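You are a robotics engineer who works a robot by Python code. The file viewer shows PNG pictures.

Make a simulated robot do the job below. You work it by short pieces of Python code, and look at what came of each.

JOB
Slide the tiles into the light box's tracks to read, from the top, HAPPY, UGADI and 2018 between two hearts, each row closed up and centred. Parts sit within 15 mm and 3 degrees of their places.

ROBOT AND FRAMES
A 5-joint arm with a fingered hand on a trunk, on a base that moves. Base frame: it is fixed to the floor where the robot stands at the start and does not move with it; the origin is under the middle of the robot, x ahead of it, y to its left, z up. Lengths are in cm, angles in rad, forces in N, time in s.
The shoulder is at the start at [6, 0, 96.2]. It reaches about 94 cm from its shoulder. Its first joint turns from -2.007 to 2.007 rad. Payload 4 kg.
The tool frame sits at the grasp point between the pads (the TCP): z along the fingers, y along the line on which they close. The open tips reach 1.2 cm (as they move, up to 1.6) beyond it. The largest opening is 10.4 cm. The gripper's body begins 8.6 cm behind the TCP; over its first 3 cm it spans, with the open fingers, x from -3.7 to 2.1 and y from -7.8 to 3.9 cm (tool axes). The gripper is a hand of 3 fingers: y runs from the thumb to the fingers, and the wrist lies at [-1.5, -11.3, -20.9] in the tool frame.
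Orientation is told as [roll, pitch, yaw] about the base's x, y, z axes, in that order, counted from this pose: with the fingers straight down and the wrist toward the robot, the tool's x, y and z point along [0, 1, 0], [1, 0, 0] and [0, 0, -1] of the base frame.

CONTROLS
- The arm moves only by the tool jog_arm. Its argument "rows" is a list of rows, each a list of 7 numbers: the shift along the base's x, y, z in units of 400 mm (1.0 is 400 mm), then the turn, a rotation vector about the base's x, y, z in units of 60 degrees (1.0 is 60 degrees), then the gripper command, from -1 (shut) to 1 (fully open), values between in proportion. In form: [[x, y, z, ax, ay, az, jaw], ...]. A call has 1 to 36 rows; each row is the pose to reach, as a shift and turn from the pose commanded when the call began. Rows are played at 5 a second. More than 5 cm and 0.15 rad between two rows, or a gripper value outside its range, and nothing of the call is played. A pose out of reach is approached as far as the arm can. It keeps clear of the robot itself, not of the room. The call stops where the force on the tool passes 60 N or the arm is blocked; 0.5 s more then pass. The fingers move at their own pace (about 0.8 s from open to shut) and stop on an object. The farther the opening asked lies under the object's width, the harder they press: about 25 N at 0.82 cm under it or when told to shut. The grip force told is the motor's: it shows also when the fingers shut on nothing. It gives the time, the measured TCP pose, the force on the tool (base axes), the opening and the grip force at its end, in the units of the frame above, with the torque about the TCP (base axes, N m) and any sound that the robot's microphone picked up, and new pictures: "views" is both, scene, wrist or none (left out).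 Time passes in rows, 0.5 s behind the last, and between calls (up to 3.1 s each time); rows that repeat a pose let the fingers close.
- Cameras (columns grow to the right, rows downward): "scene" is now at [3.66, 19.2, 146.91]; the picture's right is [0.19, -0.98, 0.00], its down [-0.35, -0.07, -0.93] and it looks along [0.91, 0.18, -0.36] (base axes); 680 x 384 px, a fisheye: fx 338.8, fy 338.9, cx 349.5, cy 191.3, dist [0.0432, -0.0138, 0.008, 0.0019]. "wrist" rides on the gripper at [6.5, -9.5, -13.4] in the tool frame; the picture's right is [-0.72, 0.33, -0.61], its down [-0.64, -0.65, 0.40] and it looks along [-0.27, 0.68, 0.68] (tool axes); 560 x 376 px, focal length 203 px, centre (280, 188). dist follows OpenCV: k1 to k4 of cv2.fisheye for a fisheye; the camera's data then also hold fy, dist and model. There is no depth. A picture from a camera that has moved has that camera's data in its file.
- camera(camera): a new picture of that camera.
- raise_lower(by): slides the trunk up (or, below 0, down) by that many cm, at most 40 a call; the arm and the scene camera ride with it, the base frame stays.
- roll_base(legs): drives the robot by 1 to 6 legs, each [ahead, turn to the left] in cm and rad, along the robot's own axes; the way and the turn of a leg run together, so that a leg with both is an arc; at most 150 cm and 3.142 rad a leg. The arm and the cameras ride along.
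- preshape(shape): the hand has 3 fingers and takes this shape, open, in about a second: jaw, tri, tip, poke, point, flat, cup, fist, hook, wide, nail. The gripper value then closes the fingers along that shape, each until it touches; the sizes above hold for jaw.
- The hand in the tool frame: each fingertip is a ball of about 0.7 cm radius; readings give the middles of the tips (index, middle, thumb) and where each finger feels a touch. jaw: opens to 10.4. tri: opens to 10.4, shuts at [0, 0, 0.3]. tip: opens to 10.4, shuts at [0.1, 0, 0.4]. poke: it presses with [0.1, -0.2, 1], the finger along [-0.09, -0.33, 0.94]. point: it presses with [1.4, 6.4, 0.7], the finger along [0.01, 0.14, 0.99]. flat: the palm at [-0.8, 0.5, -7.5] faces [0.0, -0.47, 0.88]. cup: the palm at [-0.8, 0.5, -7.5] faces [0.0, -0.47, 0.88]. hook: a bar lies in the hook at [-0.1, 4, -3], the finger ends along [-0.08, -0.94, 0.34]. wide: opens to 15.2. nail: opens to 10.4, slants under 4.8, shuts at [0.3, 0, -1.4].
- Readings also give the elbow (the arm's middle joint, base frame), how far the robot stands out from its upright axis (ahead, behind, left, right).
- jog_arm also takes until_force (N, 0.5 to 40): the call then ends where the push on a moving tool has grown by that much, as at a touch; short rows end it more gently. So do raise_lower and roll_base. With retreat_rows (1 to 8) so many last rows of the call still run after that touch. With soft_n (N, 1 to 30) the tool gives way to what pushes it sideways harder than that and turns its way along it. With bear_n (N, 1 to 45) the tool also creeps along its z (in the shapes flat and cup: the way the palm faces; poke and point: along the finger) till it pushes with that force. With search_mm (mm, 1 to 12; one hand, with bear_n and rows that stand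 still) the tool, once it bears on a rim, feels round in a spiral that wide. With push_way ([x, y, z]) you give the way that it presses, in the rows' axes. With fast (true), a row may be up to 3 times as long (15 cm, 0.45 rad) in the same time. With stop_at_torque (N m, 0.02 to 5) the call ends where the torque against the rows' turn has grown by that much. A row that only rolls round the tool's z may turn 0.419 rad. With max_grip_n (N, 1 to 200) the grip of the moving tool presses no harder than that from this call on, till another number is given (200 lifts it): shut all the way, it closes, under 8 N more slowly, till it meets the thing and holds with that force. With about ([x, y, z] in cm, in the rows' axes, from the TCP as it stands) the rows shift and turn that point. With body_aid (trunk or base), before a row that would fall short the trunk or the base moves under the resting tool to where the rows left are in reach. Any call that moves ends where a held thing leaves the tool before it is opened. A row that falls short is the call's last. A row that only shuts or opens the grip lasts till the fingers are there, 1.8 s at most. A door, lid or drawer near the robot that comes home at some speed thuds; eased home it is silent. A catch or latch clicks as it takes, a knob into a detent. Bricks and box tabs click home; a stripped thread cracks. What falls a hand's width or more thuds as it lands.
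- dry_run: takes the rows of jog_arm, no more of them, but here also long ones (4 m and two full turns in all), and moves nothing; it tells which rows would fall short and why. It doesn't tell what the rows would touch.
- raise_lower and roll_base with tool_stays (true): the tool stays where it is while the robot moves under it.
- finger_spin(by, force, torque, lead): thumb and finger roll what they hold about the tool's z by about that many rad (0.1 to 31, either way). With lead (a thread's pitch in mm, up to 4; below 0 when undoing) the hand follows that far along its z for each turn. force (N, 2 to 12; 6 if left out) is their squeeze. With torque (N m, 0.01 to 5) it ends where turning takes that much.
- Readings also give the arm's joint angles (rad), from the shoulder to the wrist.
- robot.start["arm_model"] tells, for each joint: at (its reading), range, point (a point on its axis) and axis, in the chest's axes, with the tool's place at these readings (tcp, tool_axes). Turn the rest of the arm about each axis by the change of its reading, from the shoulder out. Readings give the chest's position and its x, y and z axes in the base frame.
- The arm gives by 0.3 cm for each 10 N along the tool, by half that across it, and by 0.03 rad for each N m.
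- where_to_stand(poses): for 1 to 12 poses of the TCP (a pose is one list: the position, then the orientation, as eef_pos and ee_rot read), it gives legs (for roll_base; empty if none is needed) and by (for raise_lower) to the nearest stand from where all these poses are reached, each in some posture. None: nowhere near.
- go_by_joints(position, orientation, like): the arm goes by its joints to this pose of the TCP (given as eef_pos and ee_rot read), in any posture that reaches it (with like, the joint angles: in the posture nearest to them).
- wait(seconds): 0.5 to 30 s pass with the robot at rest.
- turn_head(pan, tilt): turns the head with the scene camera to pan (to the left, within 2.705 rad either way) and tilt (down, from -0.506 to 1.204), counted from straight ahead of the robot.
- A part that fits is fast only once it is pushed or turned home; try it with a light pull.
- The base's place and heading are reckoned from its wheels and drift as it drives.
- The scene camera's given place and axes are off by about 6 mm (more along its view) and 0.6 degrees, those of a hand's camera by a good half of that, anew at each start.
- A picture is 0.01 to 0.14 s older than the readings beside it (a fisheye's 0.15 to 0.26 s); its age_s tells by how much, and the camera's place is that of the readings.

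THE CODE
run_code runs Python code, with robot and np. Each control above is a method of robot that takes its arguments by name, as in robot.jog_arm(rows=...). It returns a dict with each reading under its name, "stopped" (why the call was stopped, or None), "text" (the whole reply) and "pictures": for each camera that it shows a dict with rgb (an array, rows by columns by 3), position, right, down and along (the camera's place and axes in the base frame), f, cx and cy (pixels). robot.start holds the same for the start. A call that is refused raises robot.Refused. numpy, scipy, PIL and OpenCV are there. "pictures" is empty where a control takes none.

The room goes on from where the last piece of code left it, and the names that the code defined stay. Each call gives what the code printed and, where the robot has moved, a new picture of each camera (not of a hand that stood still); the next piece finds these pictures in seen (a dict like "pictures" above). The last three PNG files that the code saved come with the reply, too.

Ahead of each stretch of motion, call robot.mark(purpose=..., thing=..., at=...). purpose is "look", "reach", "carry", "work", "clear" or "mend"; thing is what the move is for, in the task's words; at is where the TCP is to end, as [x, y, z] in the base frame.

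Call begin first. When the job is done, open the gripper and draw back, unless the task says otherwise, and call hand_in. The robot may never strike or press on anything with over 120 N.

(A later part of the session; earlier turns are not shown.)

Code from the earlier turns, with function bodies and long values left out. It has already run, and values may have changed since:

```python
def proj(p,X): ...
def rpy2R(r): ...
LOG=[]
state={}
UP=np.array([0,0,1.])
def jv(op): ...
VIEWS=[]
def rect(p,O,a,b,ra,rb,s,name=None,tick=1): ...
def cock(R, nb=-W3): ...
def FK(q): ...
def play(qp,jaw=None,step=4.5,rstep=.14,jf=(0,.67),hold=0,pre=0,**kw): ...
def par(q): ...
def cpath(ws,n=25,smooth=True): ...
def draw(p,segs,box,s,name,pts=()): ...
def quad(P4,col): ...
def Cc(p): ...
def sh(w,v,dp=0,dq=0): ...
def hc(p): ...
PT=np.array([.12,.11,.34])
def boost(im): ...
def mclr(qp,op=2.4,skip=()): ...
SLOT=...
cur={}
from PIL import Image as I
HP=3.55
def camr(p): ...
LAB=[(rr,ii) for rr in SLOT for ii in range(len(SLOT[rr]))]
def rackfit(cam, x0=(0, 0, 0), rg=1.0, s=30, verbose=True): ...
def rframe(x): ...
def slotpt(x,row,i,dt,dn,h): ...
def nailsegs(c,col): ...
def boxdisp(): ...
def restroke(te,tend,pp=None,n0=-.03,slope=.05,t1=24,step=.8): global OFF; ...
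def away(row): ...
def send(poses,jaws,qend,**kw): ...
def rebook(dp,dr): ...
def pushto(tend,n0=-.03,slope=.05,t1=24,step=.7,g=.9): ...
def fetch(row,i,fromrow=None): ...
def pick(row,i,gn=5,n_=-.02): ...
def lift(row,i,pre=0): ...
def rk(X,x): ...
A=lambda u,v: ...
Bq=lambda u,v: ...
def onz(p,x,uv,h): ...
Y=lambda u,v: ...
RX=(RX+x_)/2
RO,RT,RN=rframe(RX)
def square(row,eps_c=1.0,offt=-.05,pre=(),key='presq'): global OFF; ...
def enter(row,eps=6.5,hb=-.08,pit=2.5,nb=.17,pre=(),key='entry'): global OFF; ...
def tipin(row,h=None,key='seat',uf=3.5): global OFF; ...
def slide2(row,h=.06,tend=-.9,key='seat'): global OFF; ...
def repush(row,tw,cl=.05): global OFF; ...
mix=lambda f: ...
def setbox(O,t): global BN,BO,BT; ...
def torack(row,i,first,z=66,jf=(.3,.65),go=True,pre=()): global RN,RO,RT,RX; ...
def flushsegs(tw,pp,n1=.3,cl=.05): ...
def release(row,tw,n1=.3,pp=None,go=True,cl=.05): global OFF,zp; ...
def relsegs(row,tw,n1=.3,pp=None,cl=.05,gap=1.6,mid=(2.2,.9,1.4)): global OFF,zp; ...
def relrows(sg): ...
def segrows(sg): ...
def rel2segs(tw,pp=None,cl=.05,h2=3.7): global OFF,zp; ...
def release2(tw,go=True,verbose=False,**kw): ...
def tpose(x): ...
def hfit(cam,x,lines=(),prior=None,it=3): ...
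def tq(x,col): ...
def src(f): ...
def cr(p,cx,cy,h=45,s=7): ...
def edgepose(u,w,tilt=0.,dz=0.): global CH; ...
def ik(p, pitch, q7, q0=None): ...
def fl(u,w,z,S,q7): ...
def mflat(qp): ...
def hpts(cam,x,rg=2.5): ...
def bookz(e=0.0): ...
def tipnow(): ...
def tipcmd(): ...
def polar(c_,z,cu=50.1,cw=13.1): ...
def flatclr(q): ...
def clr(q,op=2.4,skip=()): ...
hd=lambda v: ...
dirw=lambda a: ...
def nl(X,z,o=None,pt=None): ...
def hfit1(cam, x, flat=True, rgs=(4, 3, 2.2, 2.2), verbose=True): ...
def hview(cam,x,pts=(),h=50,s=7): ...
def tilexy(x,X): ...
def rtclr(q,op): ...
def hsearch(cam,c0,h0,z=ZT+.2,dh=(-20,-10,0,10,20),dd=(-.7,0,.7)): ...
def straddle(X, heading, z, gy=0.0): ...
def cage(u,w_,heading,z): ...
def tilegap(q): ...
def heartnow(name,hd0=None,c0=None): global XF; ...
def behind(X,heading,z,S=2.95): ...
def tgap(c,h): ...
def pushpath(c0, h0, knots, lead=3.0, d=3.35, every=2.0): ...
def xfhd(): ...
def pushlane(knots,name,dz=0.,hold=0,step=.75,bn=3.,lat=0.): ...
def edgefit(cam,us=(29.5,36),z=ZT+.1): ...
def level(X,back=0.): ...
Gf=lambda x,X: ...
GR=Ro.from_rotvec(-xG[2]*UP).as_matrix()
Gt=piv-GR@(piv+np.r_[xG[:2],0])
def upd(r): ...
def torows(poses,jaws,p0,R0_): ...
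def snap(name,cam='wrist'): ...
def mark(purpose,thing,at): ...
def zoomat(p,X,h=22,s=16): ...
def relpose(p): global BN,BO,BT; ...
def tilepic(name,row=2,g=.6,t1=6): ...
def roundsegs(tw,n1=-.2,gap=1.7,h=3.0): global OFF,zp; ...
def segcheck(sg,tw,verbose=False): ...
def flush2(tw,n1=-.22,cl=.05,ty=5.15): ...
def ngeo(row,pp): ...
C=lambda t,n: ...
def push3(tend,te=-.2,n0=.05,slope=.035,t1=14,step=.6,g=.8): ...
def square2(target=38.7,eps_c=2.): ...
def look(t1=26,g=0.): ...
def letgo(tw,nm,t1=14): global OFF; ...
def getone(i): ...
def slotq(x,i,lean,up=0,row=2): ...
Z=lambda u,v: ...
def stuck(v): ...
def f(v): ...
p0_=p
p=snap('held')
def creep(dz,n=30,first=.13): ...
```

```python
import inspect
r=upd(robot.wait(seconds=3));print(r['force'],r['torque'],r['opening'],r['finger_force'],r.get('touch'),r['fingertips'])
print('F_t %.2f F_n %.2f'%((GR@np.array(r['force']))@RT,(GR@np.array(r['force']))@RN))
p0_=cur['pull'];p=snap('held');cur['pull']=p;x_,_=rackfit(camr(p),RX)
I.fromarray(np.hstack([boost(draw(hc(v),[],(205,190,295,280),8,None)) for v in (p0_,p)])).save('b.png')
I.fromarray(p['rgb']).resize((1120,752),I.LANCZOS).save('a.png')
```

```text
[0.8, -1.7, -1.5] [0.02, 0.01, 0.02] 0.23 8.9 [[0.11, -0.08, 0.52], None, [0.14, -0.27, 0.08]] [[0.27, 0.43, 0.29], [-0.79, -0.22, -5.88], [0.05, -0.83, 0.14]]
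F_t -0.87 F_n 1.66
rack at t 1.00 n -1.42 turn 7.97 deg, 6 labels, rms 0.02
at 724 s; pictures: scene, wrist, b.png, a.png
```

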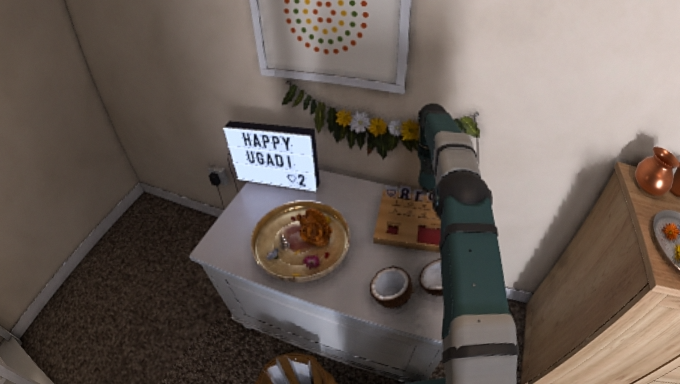

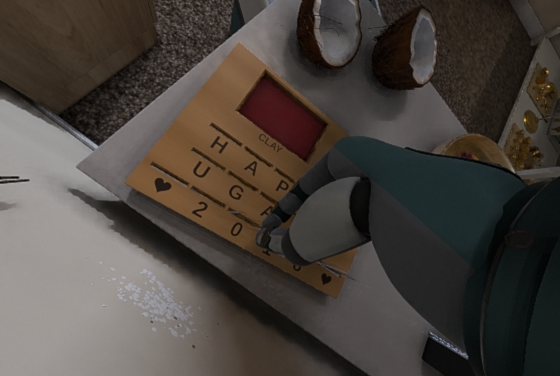

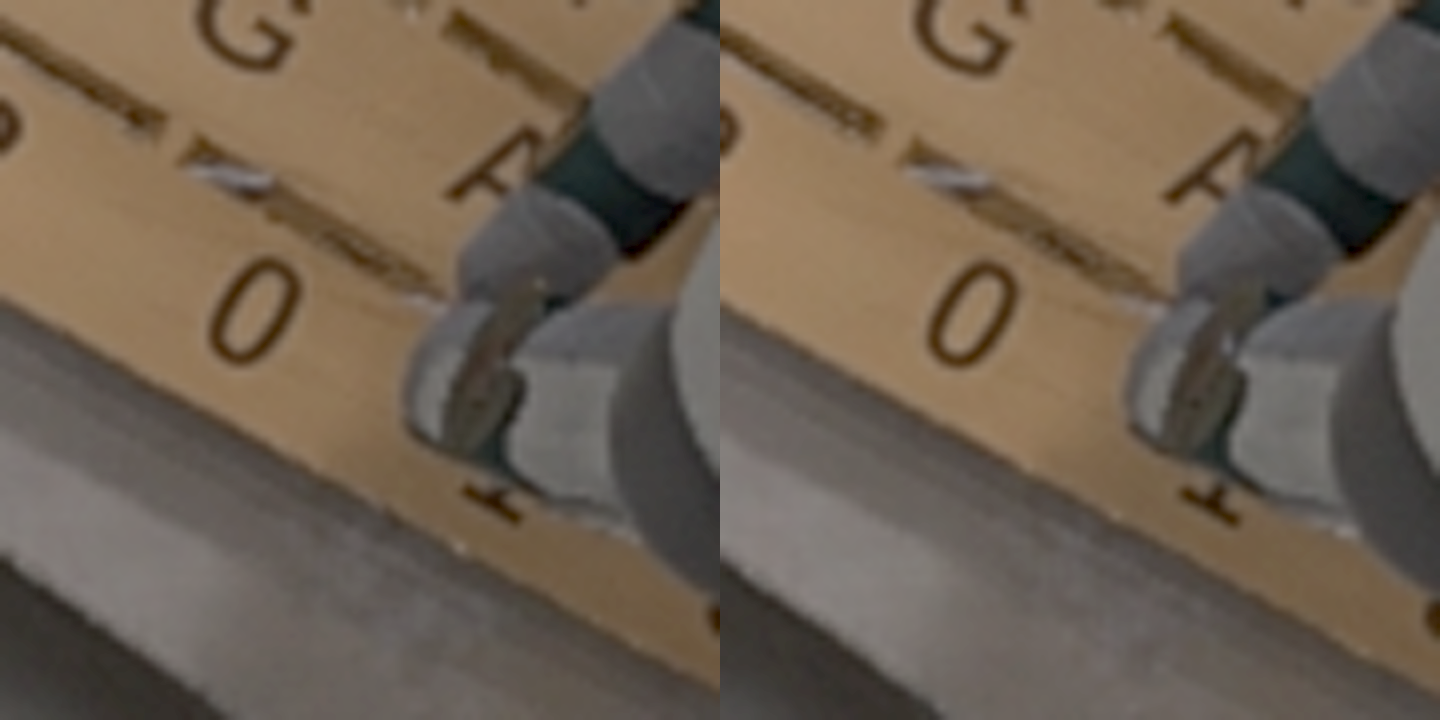

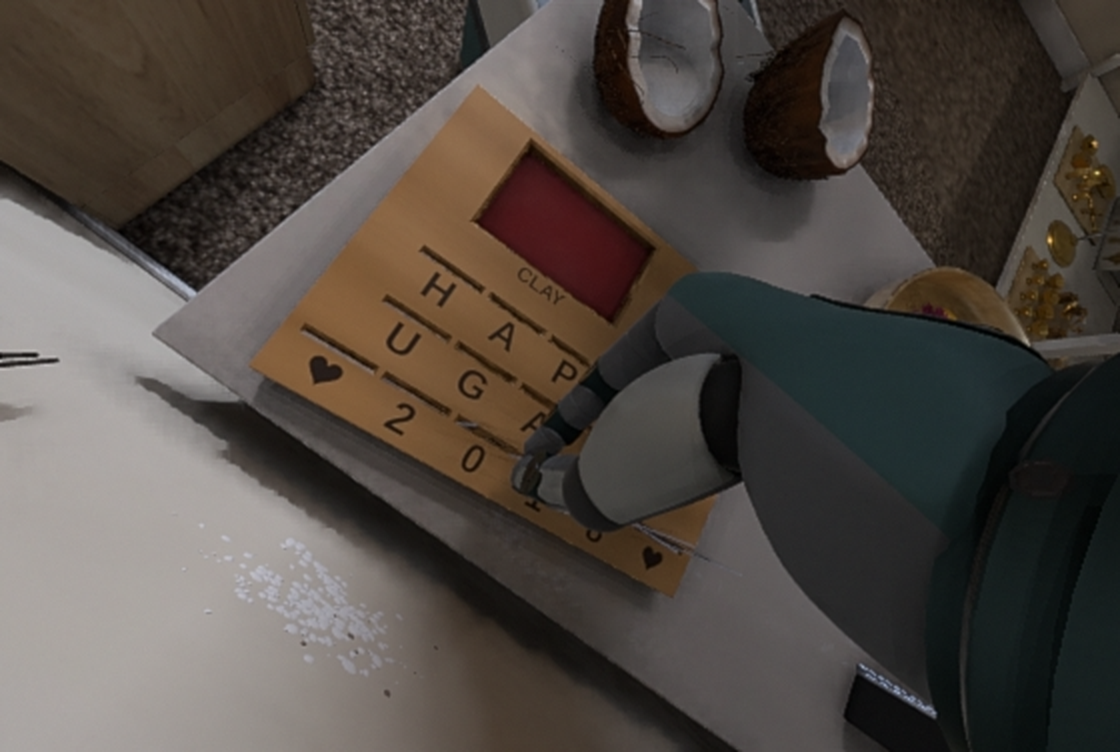

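```python
for l in LOG[-22:]:
    F=GR@np.array(l['force']);p_=GR@np.array(l['eef_pos'])+Gt;R_=GR@rpy2R(l['ee_rot'])
    pp=p_+R_@PT-RO
    print(l['time'],'pin t %.2f n %.2f h %.2f'%(pp@RT,pp@RN,pp[2]),'F t %.1f n %.1f z %.1f'%(F@RT,F@RN,F[2]),'op',l['opening'],'g',l['finger_force'],l.get('touch'))
print(SLOT[2],RX,HP,PT)
```

```text
662.2 pin t 8.17 n 14.78 h 7.79 F t -0.0 n 0.1 z -0.5 op 0.0 g 4.7 [[0.18, -0.22, 0.42], None, [0.13, -0.32, 0.41]]
669.2 pin t 42.46 n 18.77 h 3.14 F t -0.1 n -0.2 z -0.8 op 0.0 g 3.5 [[0.07, 0.02, 0.44], None, [0.07, -0.07, 0.29]]
673.2 pin t 45.21 n 16.76 h 3.66 F t 0.3 n 0.8 z -0.7 op 0.0 g 4.4 [[0.08, 0.05, 0.37], None, [0.08, -0.1, 0.4]]
674.9 pin t 45.91 n 17.74 h 2.96 F t -0.4 n 0.1 z -0.2 op 0.0 g 3.9 [[0.02, 0.05, 0.38], None, [0.02, -0.18, 0.41]]
676.4 pin t 46.64 n 18.03 h 3.03 F t 0.1 n 0.3 z 1.7 op 0.0 g 4.0 [[0.06, -0.02, 0.5], None, [0.08, -0.1, 0.39]]
678.0 pin t 48.28 n 17.90 h 3.20 F t -0.3 n 1.6 z -0.3 op 0.0 g 3.8 [[0.27, -0.01, 0.38], None, [0.07, -0.07, 0.54]]
679.5 pin t 48.28 n 17.91 h 3.23 F t 0.3 n 0.4 z 0.2 op 2.86 g 0.0 None
686.0 pin t 43.45 n 15.22 h 1.81 F t -0.1 n 0.3 z -0.6 op 9.32 g 0.1 None
688.0 pin t 46.50 n 15.62 h 1.64 F t -0.5 n -1.7 z 0.6 op 9.24 g 0.0 [[-0.47, 6.11, 0.79], None, None]
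692.3 pin t 12.62 n 16.64 h 7.04 F t 0.4 n -0.1 z 0.4 op 2.33 g 0.2 None
693.6 pin t 12.32 n 17.18 h 3.46 F t 0.5 n 0.1 z 0.1 op 2.33 g 0.1 None
695.0 pin t 12.29 n 17.09 h 3.58 F t 0.2 n -1.0 z -0.1 op 0.12 g 5.0 [[0.13, 0.28, 0.65], None, [0.11, -0.64, -0.86]]
697.1 pin t 12.34 n 14.89 h 7.45 F t 0.4 n 0.2 z 0.5 op 0.0 g 4.6 None
698.8 pin t 12.36 n 17.28 h 4.93 F t -0.0 n 0.1 z 0.0 op 2.67 g 0.1 None
701.1 pin t 12.34 n 17.19 h 4.67 F t 0.2 n -1.3 z -0.3 op 0.24 g 9.4 [[0.11, 0.2, 0.66], None, [0.08, -0.66, -0.82]]
703.4 pin t 12.24 n 17.18 h 5.01 F t 0.3 n -4.6 z -4.3 op 0.25 g 9.5 [[0.1, 0.16, 0.63], None, [0.11, -0.25, -0.34]]
705.6 pin t 12.24 n 17.16 h 5.05 F t 0.0 n -3.1 z -3.8 op 0.31 g 9.0 [[0.11, 0.15, 0.53], None, [0.03, -0.28, -0.33]]
707.6 pin t 12.20 n 17.24 h 4.95 F t -0.6 n -3.1 z -2.3 op 0.32 g 9.1 [[0.13, 0.15, 0.56], None, [0.08, -0.53, -0.41]]
709.6 pin t 12.40 n 17.35 h 5.09 F t 0.6 n 2.3 z -1.3 op 0.29 g 9.2 [[0.18, 0.0, 0.45], None, [0.08, -0.6, -0.65]]
716.3 pin t 12.27 n 17.38 h 5.59 F t 0.2 n 1.0 z -3.3 op 0.31 g 8.3 [[0.12, 0.09, 0.53], None, [0.19, -0.41, -0.23]]
721.4 pin t 12.50 n 17.35 h 5.91 F t -1.8 n 2.2 z -3.5 op 0.23 g 8.7 [[0.07, -0.02, 0.47], None, [0.06, -0.36, -0.07]]
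724.4 pin t 12.49 n 17.32 h 5.96 F t -0.9 n 1.7 z -1.5 op 0.23 g 8.9 [[0.11, -0.08, 0.52], None, [0.14, -0.27, 0.08]]
[('heart', 2.68, 17.12), ('2', 6.98, 17.12), ('0', 11.28, 17.12), ('1', 15.579999999999998, 17.12), ('8', 19.88, 17.12), ('heart', 24.18, 17.12)] [ 1.   -1.85  0.13] 3.55 [0.12 0.11 0.34]
at 724 s; pictures: none, as the robot has not moved
```

```python
w=par(state['qc']);P_,R=FK(state['qc']);pp=P_+R@PT-RO;print('cmd pin',pp@RT,pp@RN,pp[2]);print('cock',cock(R,-RN).round(1))
w2=sh(w,(5.1-pp[2])*UP+(17.38-pp@RN)*RN)
mark('mend','tile 0',w2[:3])
qs=cpath([w2]);print(mclr(qs,2.)['wall'])
r=play(qs,jaw=jv(2.0),step=.6,pre=1)
pp=state['p']+state['R']@PT-RO;print('read pin',pp@RT,pp@RN,pp[2],r.get('touch'))
p0_=cur['pull'];p=snap('at');cur['pull']=p;x_,_=rackfit(camr(p),RX)
I.fromarray(np.hstack([boost(draw(hc(v),[],(205,190,295,280),8,None)) for v in (p0_,p)])).save('b.png')
```

```text
cmd pin 12.270282050622383 17.345118112499968 6.140574356713913
cock [28.7 28.2 -4.9  4.2]
(0.5, 'wr')
4 rows t 726.3 | err [ 0.16  0.12 -0.11] [-0. -2.  4.] F [0.1, 0.0, -0.1] T [0.0, 0.01, 0.0] op 1.66 grip 0.1 chest 81.25 []
read pin 12.462929234267357 17.43964631687332 4.989334808635952 None
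rack at t 1.04 n -1.41 turn 8.00 deg, 6 labels, rms 0.02
at 726 s; pictures: scene, wrist, b.png
```

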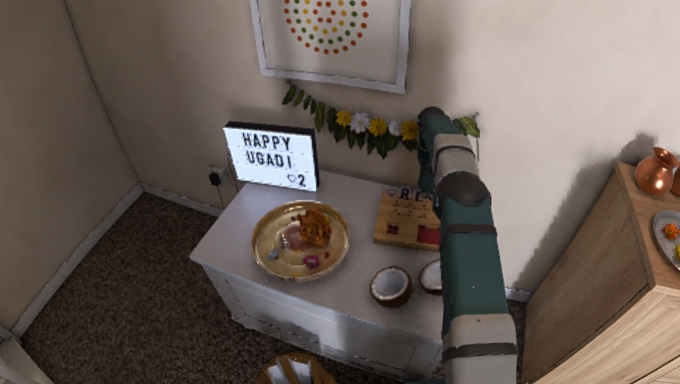

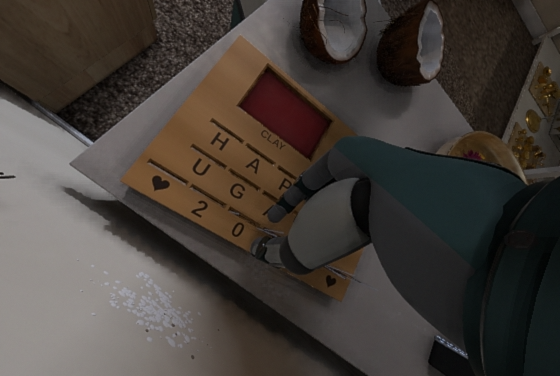

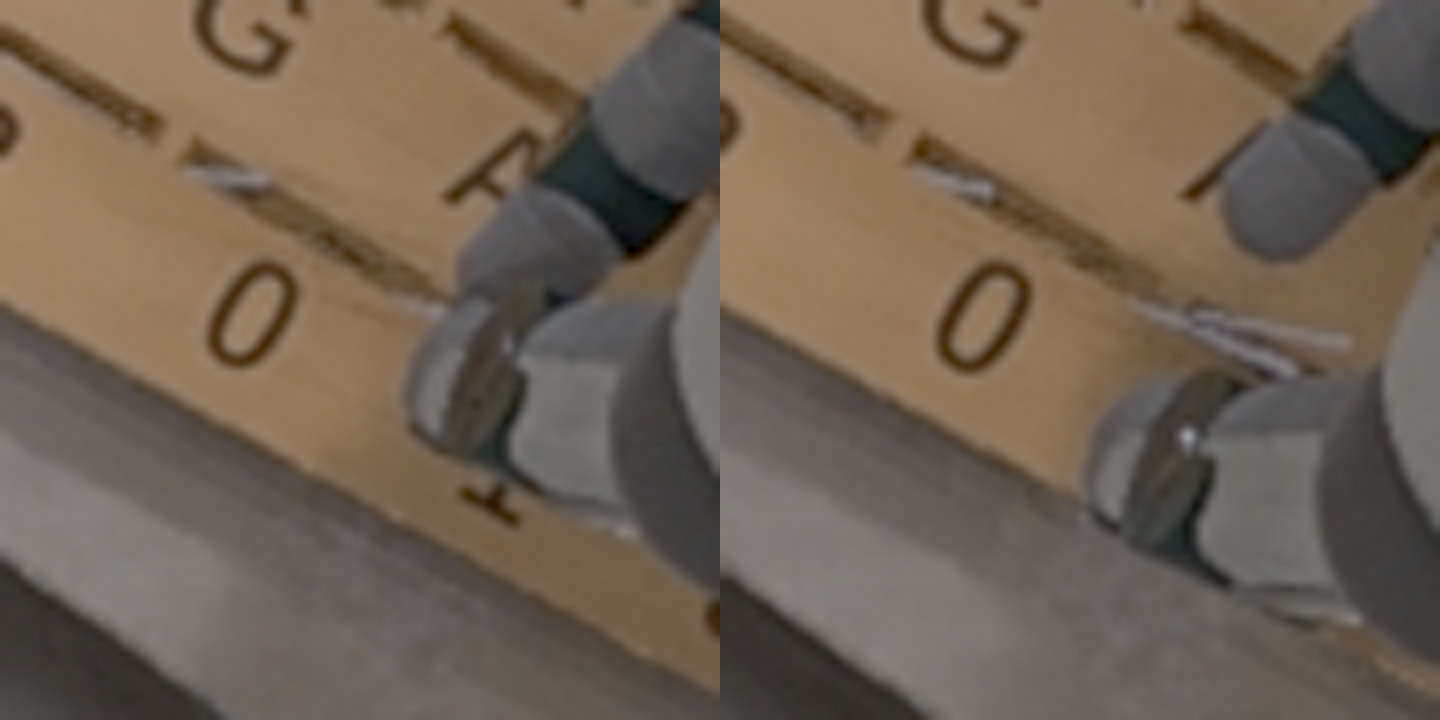

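```python
RX=x_.copy();RO,RT,RN=rframe(RX)
x,_=rackfit(Cc(p),RX)
P_,R=FK(state['qc']);d=(P_+R@PT-slotpt(x,2,2,0,0,0))@np.stack([RT,RN,UP],1);print('pinch from slot middle',d)
def q_(i,dn=0,top=5.9,lean=0,dt=0):return [slotpt(x,2,i,a+dt,dn+lean*h/top,h) for a,h in((-1.72,0),(1.72,0),(1.72,top),(-1.72,top))]
a=draw(Cc(p),[],(220,200,300,250),16,None)
b=draw(Cc(p),quad(q_(2,.0,6.2),(0,255,0))+quad(q_(3,0,4.8),(255,0,0)),(220,200,300,250),16,None,[(P_+R@PT,(255,0,0))])
I.fromarray(boost(np.vstack([a,b]))).save('a.png')
```

```text
rack at t 0.83 n -1.45 turn 7.79 deg, 6 labels, rms 0.01
pinch from slot middle [ 1.19 -0.12  5.1 ]
at 726 s; pictures: a.png
```

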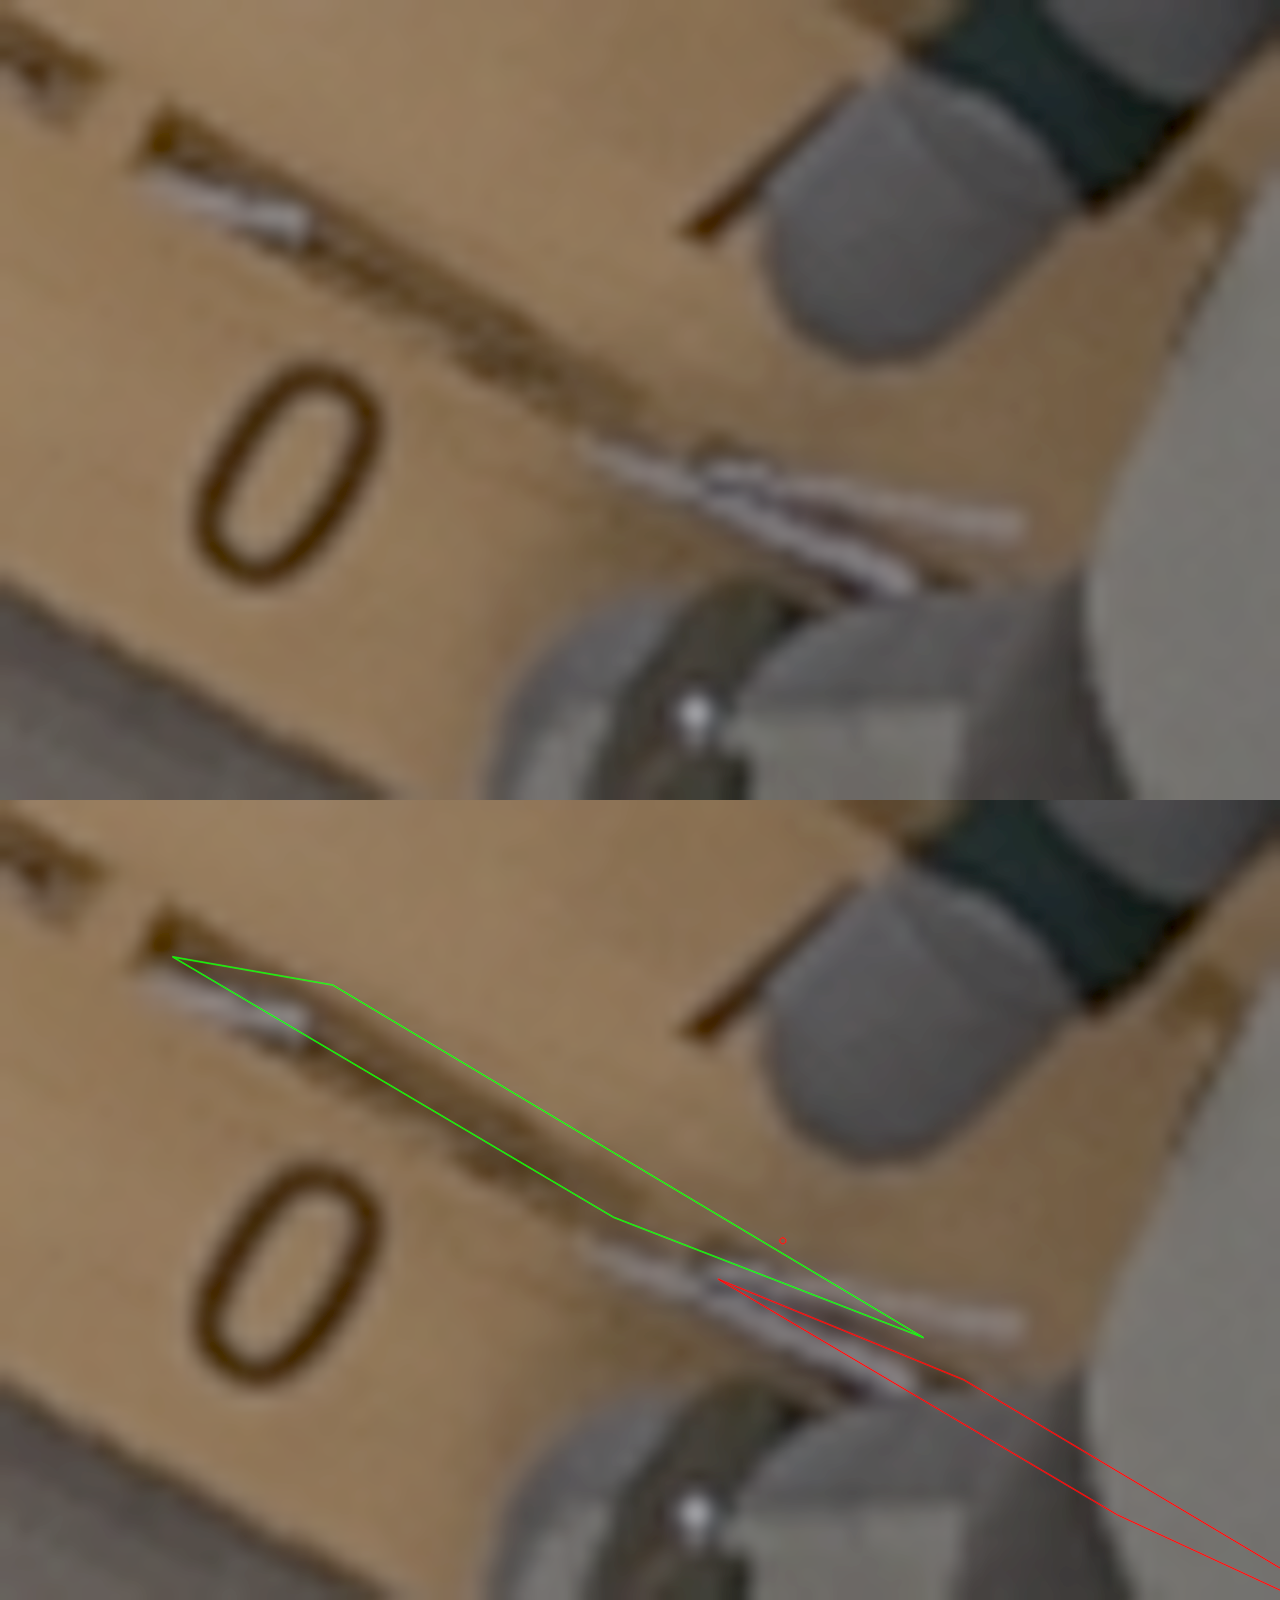

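```python
w=sh(par(state['qc']),.15*RN-.08*UP);q=ik(w[:3],*w[3:])[0];print(mclr([q],.2)['wall'])
r=send([FK(q)]*3,[state['jaw'],-1,-1],q,max_grip_n=12)
F=GR@np.array(r['force']);print(r['fingertips'],'F_t %.1f F_n %.1f'%(F@RT,F@RN))
cur['pull']=snap('held')
```

```text
(0.3, 'wr')
3 rows t 728.3 | err [ 0.12  0.12 -0.05] [3. 5. 6.] F [-4.4, 2.1, -0.6] T [0.11, 0.13, -0.02] op 0.0 grip 11.8 chest 81.24 ['mean force: [-0.98, 1.02, 0.08]', 'touch: [[0.07, 0.25, 0.58], -, [0.13, -0.51, -0.86]]']
[[0.04, 0.61, 0.39], [-0.83, -0.44, -5.55], [0.0, -0.55, 0.17]] F_t -0.9 F_n -4.8
at 728 s; pictures: scene, wrist
```

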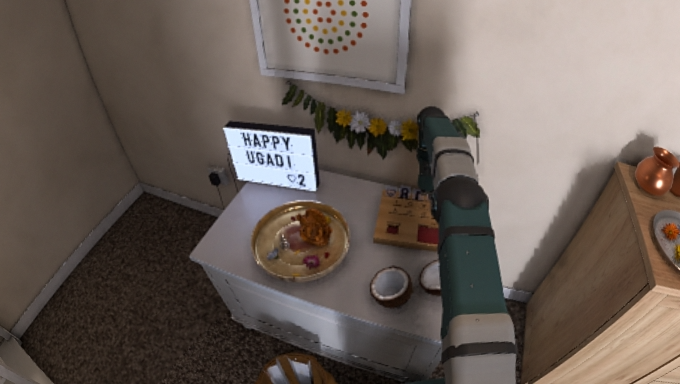

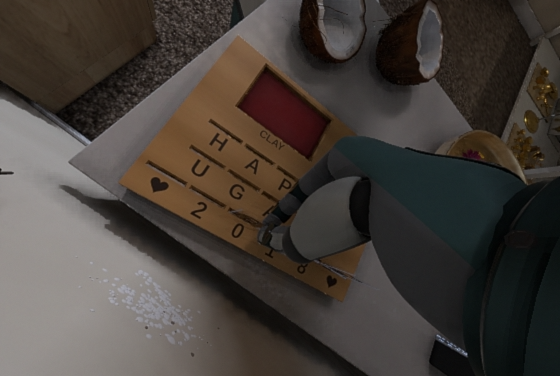

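```python
def creep2(dz,n=20,first=.13,dn=0.):
    w=par(state['qc']);qs=[ik(w[:3]+(first+(dz-first)*(k+1)/n)*UP+dn*min(1,(k+1)/3)*RN,*w[3:])[0] for k in range(n)]
    r=send([FK(q) for q in qs]+[FK(qs[-1])]*3,[-1]*(n+3),qs[-1]);F=GR@np.array(r['force']);print(r['fingertips'],'F_t %.1f F_n %.1f'%(F@RT,F@RN))
    p0_=cur['pull'];p=snap('held');cur['pull']=p;x_,_=rackfit(camr(p),RX);I.fromarray(np.hstack([boost(draw(hc(v),[],(205,190,295,280),8,None)) for v in (p0_,p)])).save('b.png');return x_
x_=creep2(.45,15,dn=-.08)
```

```text
18 rows t 732.4 | err [ 0.19  0.05 -0.2 ] [3. 3. 5.] F [-1.8, 1.0, -6.8] T [0.05, 0.07, -0.04] op 0.02 grip 12.3 chest 81.24 ['mean force: [-0.35, -0.01, -5.42]', 'touch: [[0.17, 0.1, 0.52], -, [0.11, -0.39, -0.31]]']
[[0.07, 0.53, 0.39], [-0.89, -0.21, -5.91], [0.04, -0.8, 0.21]] F_t -0.3 F_n -2.0
rack at t 0.98 n -1.04 turn 8.09 deg, 6 labels, rms 0.02
at 732 s; pictures: scene, wrist, b.png
```

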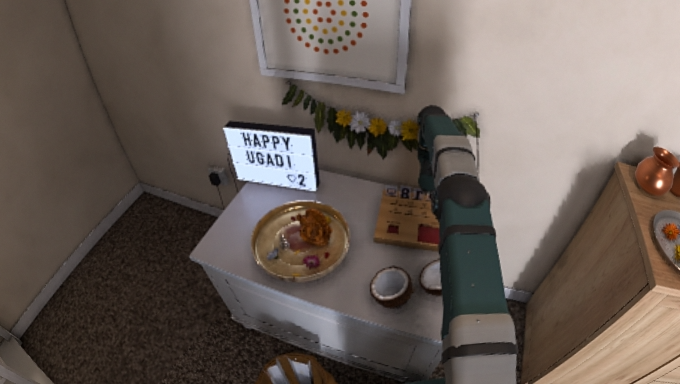

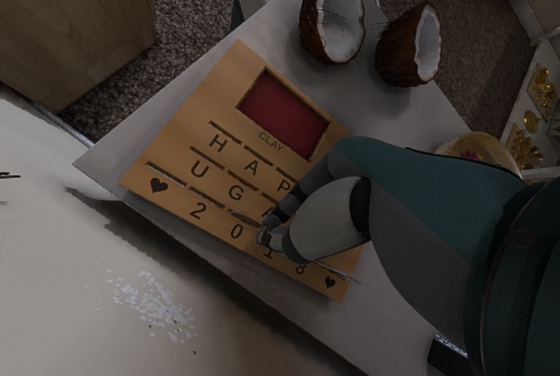

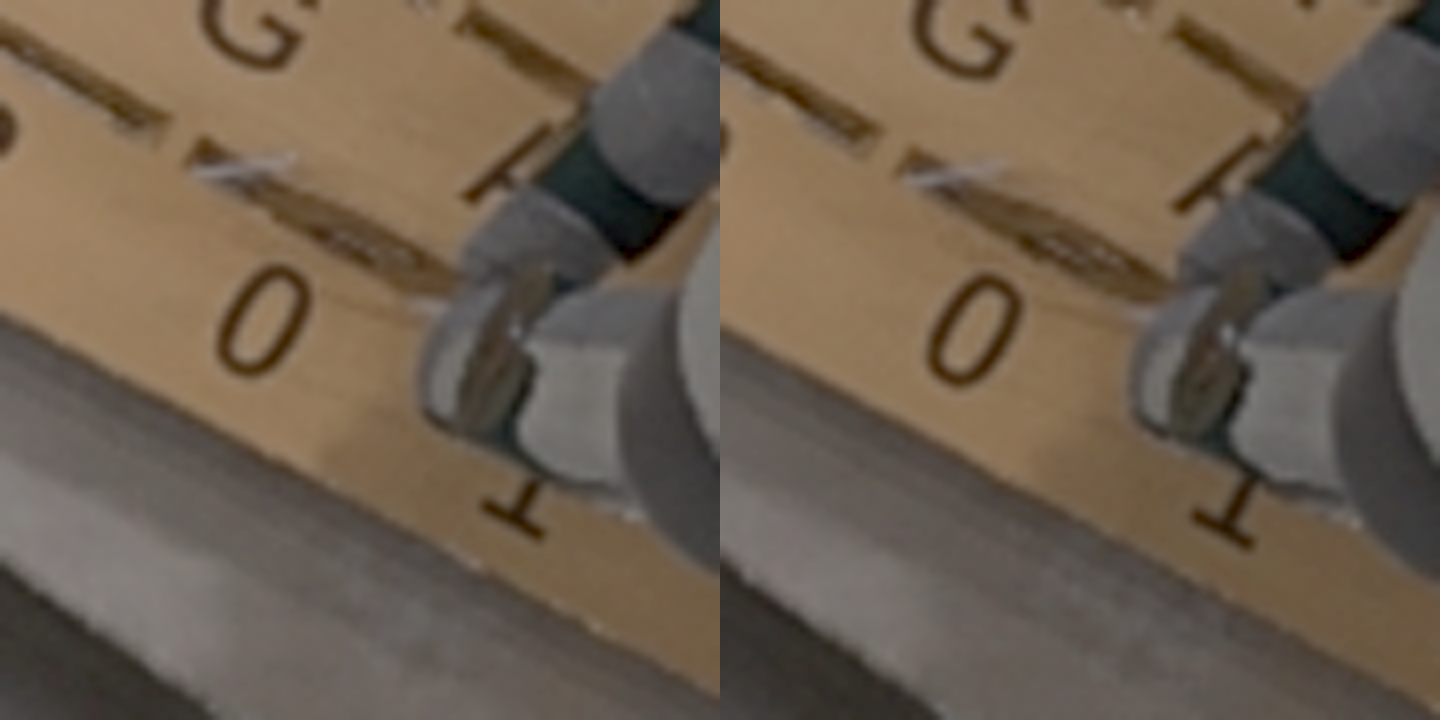

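```python
def hold(s=3):
    r=upd(robot.wait(seconds=s));F=GR@np.array(r['force']);print(r['force'],r['torque'],r['opening'],r['finger_force'],r.get('touch'),r['fingertips'],'F_t %.2f F_n %.2f'%(F@RT,F@RN))
    p0_=cur['pull'];p=snap('held');cur['pull']=p;x_,_=rackfit(camr(p),RX)
    I.fromarray(np.hstack([boost(draw(hc(v),[],(205,190,295,280),8,None)) for v in (p0_,p)])).save('b.png');return x_
x_=hold(3)
```

```text
[3.1, -2.4, -4.8] [0.07, 0.1, -0.04] 0.04 12.0 [[0.16, 0.03, 0.61], None, [0.06, -0.5, -0.37]] [[0.16, 0.44, 0.43], [-0.89, -0.21, -5.91], [0.06, -0.8, 0.3]] F_t -0.09 F_n 3.92
rack at t 1.01 n -1.02 turn 8.15 deg, 6 labels, rms 0.03
at 736 s; pictures: scene, wrist, b.png
```

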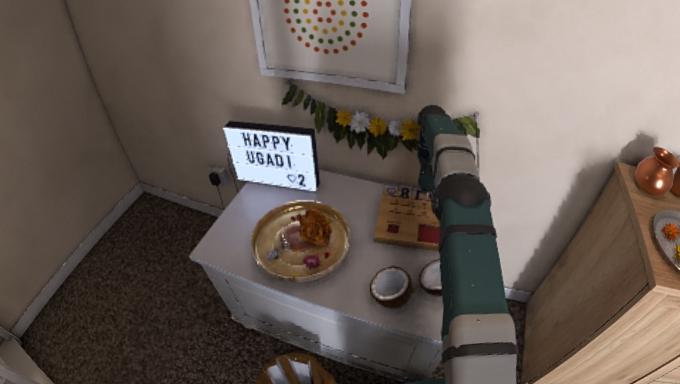

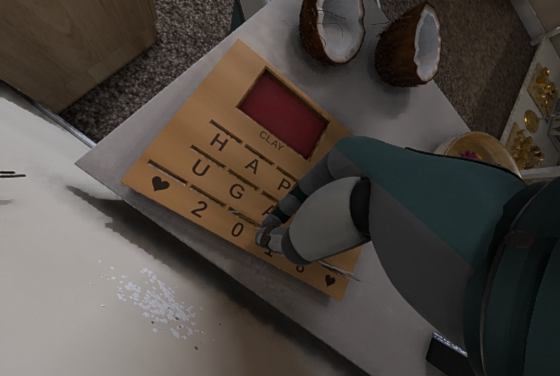

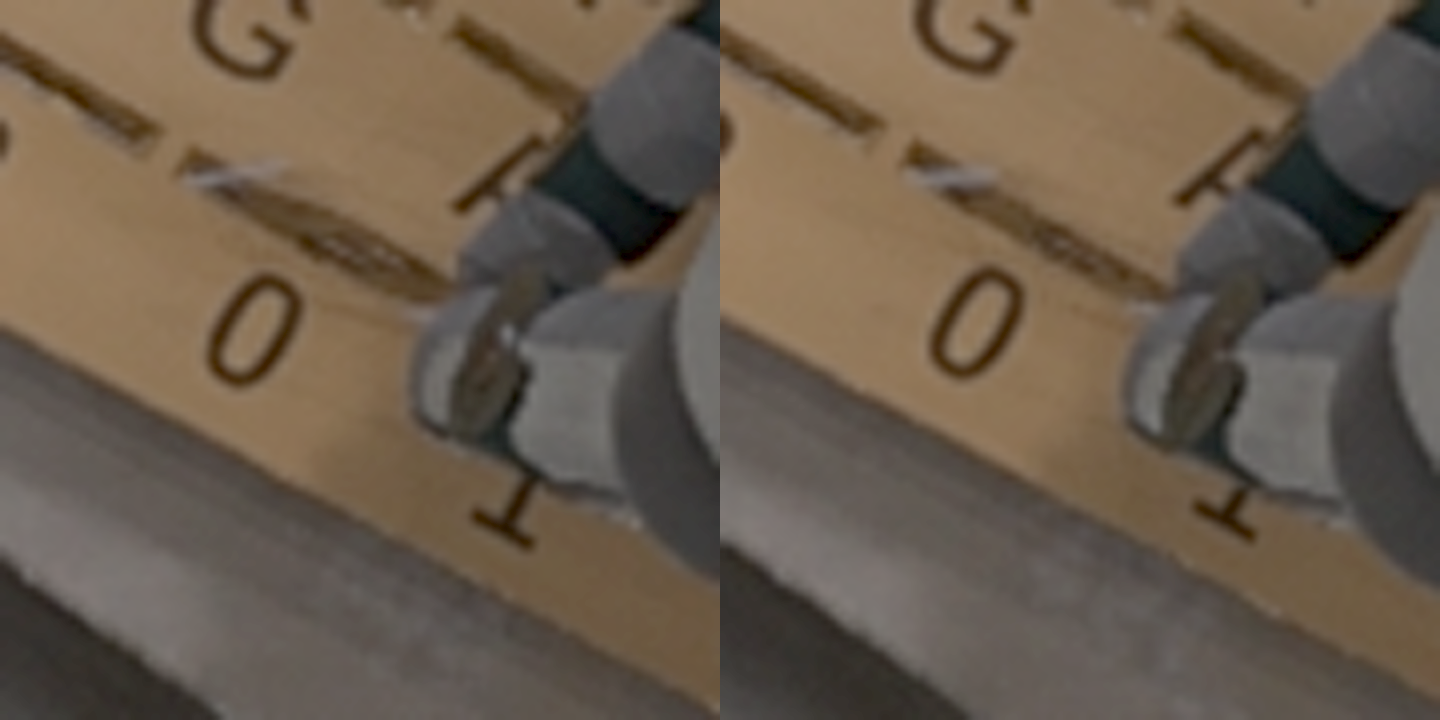

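```python
x_=creep2(.3,20,dn=.1)
pp=state['p']+state['R']@PT-RO;print('read pin',pp@RT,pp@RN,pp[2])
```

```text
23 rows t 740.2 | err [ 0.24  0.04 -0.11] [3. 4. 5.] F [-1.0, 2.0, -7.7] T [0.05, 0.11, 0.01] op 0.05 grip 11.9 chest 81.24 ['mean force: [0.76, -0.42, -6.02]', 'touch: [[0.04, 0.09, 0.54], -, [0.16, -0.36, -0.17]]']
[[0.16, 0.44, 0.43], [-0.89, -0.21, -5.91], [0.17, -0.65, 0.29]] F_t 1.0 F_n -2.0
rack at t 1.02 n -0.84 turn 8.22 deg, 6 labels, rms 0.03
read pin 12.433902587815616 17.28765815784632 5.6492125339277806
at 740 s; pictures: scene, wrist, b.png
```

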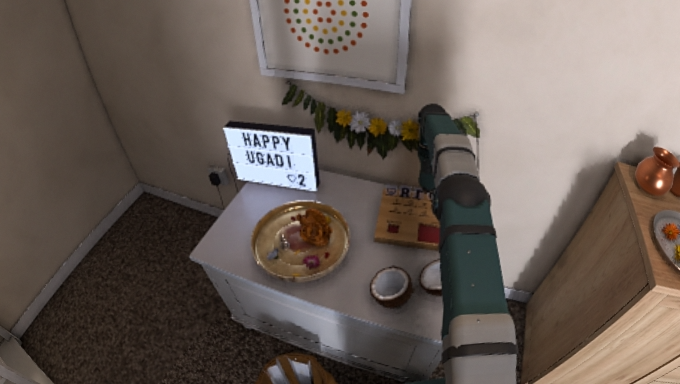

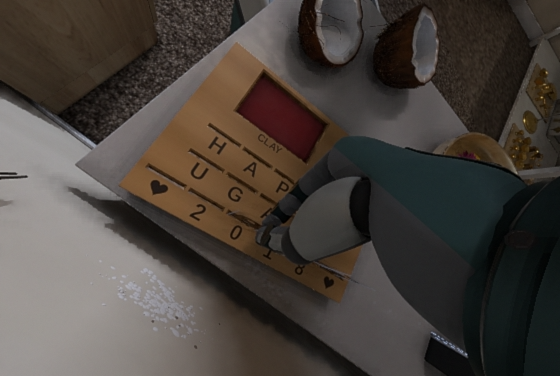

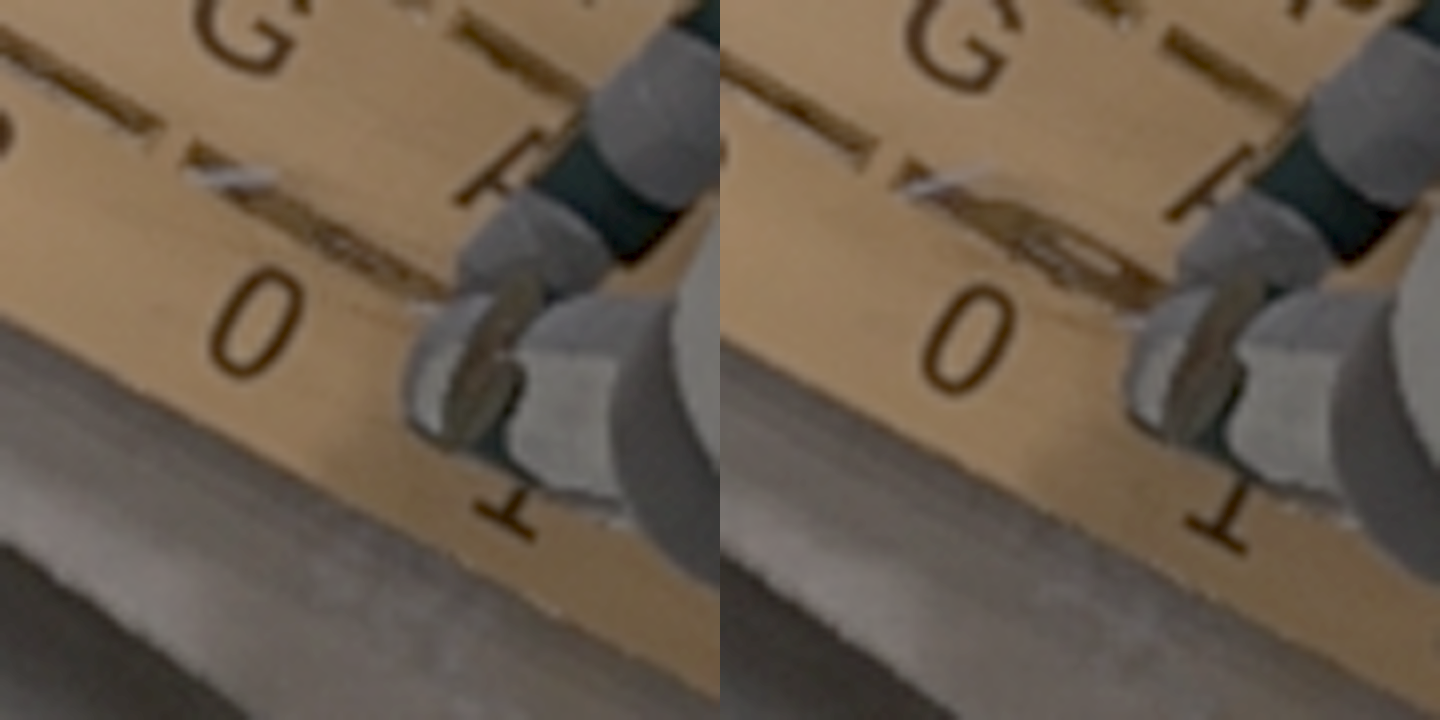

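```python
x_=hold(4)
pp=state['p']+state['R']@PT-RO;print('read pin',pp@RT,pp@RN,pp[2])
```

```text
[0.0, 1.0, -7.1] [0.06, 0.06, -0.02] 0.02 11.8 [[0.34, 0.13, 0.63], None, [0.25, -0.51, -0.18]] [[0.28, 0.44, 0.4], [-0.89, -0.21, -5.91], [0.07, -0.79, 0.21]] F_t 0.80 F_n -0.59
rack at t 0.92 n -1.00 turn 8.22 deg, 6 labels, rms 0.01
read pin 12.421535161853958 17.321274921370506 5.68921253392778
at 744 s; pictures: scene, wrist, b.png
```

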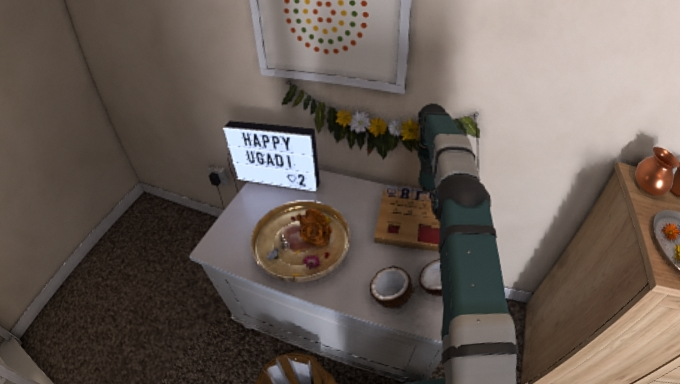

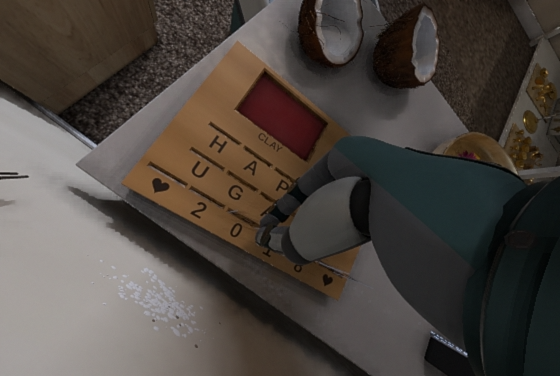

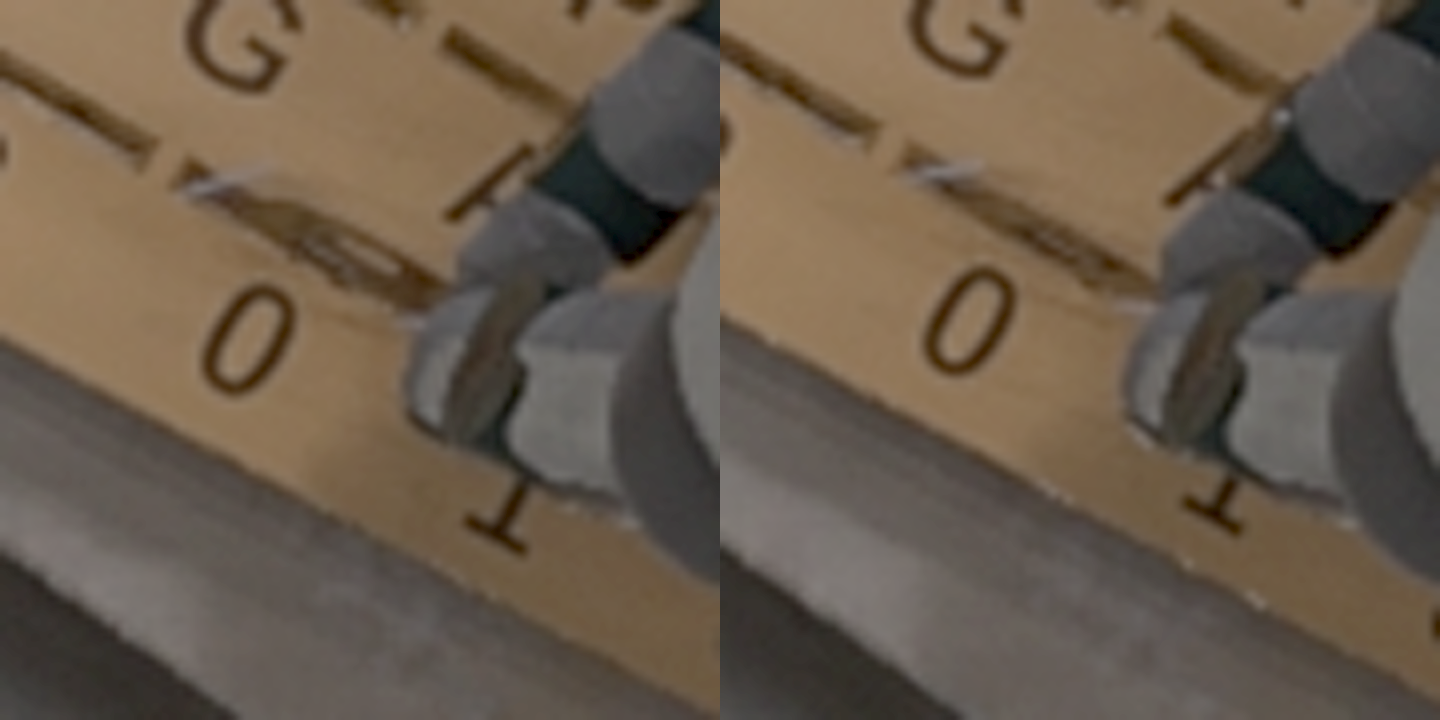

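```python
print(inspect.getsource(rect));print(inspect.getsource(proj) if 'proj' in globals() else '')
print([ (k,v['name']) for k,v in list(enumerate(VIEWS))[-14:]]);print(RT,RN,LAB)
for l in LOG[-8:]:
    F=GR@np.array(l['force']);T_=GR@np.array(l['torque'])*100;p_=GR@np.array(l['eef_pos'])+Gt
    b=slotpt(RX,2,2,0,.5,-.2);M=T_+np.cross(p_-b,F)
    print(l['time'],'F t %.1f n %.1f z %.1f'%(F@RT,F@RN,F[2]),'T t %.1f n %.1f z %.1f'%(T_@RT,T_@RN,T_[2]),'Mseam t %.1f n %.1f z %.1f'%(M@RT,M@RN,M[2]))
```

```text
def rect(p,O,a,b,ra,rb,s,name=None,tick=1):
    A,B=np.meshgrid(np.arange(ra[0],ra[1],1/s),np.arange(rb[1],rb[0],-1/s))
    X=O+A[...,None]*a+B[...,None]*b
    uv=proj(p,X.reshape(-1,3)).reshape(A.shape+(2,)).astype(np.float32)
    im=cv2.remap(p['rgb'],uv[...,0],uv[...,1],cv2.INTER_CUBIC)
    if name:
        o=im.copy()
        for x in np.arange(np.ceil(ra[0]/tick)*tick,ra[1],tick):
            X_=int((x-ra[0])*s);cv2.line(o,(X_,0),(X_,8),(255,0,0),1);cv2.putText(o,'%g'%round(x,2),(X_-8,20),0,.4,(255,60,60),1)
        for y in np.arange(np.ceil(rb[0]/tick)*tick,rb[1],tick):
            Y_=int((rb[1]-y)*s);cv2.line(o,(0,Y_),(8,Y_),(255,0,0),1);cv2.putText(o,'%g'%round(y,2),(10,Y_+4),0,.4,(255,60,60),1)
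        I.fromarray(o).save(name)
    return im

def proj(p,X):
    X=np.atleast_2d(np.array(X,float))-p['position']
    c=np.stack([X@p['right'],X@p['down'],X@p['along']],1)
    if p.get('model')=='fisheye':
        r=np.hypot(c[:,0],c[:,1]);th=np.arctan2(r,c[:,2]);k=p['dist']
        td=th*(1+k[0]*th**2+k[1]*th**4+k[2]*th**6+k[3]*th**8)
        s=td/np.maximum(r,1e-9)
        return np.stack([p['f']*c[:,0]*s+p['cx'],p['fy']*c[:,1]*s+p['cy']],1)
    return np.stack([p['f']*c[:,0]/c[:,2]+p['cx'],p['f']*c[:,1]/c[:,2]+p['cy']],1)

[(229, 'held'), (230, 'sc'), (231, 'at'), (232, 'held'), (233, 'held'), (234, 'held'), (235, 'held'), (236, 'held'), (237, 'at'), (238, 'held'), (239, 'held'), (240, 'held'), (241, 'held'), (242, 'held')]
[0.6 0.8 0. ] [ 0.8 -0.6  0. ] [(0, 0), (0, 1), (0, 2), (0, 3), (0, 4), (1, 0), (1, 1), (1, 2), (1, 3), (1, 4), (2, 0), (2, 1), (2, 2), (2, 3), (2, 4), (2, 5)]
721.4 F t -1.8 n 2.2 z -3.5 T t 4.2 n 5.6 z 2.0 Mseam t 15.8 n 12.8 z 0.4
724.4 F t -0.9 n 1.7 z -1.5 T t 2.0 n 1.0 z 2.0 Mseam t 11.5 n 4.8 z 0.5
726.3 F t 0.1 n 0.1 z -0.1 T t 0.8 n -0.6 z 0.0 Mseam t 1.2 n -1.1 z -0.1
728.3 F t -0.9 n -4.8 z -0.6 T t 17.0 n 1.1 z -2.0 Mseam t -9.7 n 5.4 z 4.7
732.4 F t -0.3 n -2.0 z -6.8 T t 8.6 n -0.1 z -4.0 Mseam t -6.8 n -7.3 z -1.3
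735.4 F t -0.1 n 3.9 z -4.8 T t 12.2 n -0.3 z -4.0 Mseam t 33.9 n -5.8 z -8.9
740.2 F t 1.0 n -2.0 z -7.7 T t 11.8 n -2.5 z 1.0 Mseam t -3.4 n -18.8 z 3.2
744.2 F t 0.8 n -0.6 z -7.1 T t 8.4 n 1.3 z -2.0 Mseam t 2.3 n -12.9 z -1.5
at 744 s; pictures: none, as the robot has not moved
```

```python
ref=VIEWS[237];cr=camr(ref);xr,(O_,T_,N_)=rackfit(cr,RX,verbose=False)
pts=[(2.68,18.6),(6.98,18.6),(11.28,18.6),(24.18,18.6),(19.88,19.),(2.68,17.1),(6.98,17.1)]+[(SLOT[r_][i_][1],SLOT[r_][i_][2]+1.5) for r_ in(0,1) for i_ in (0,1)]+[(SLOT[0][2][1],SLOT[0][2][2]+1.5)]
rect(cr,O_,T_,-N_,(-2,29),(-22,2),30,'a.png',2)
print(pts)
```

```text
[(2.68, 18.6), (6.98, 18.6), (11.28, 18.6), (24.18, 18.6), (19.88, 19.0), (2.68, 17.1), (6.98, 17.1), (4.83, 11.78), (9.129999999999999, 11.78), (4.83, 15.18), (9.129999999999999, 15.18), (13.43, 11.78)]
at 744 s; pictures: a.png
```

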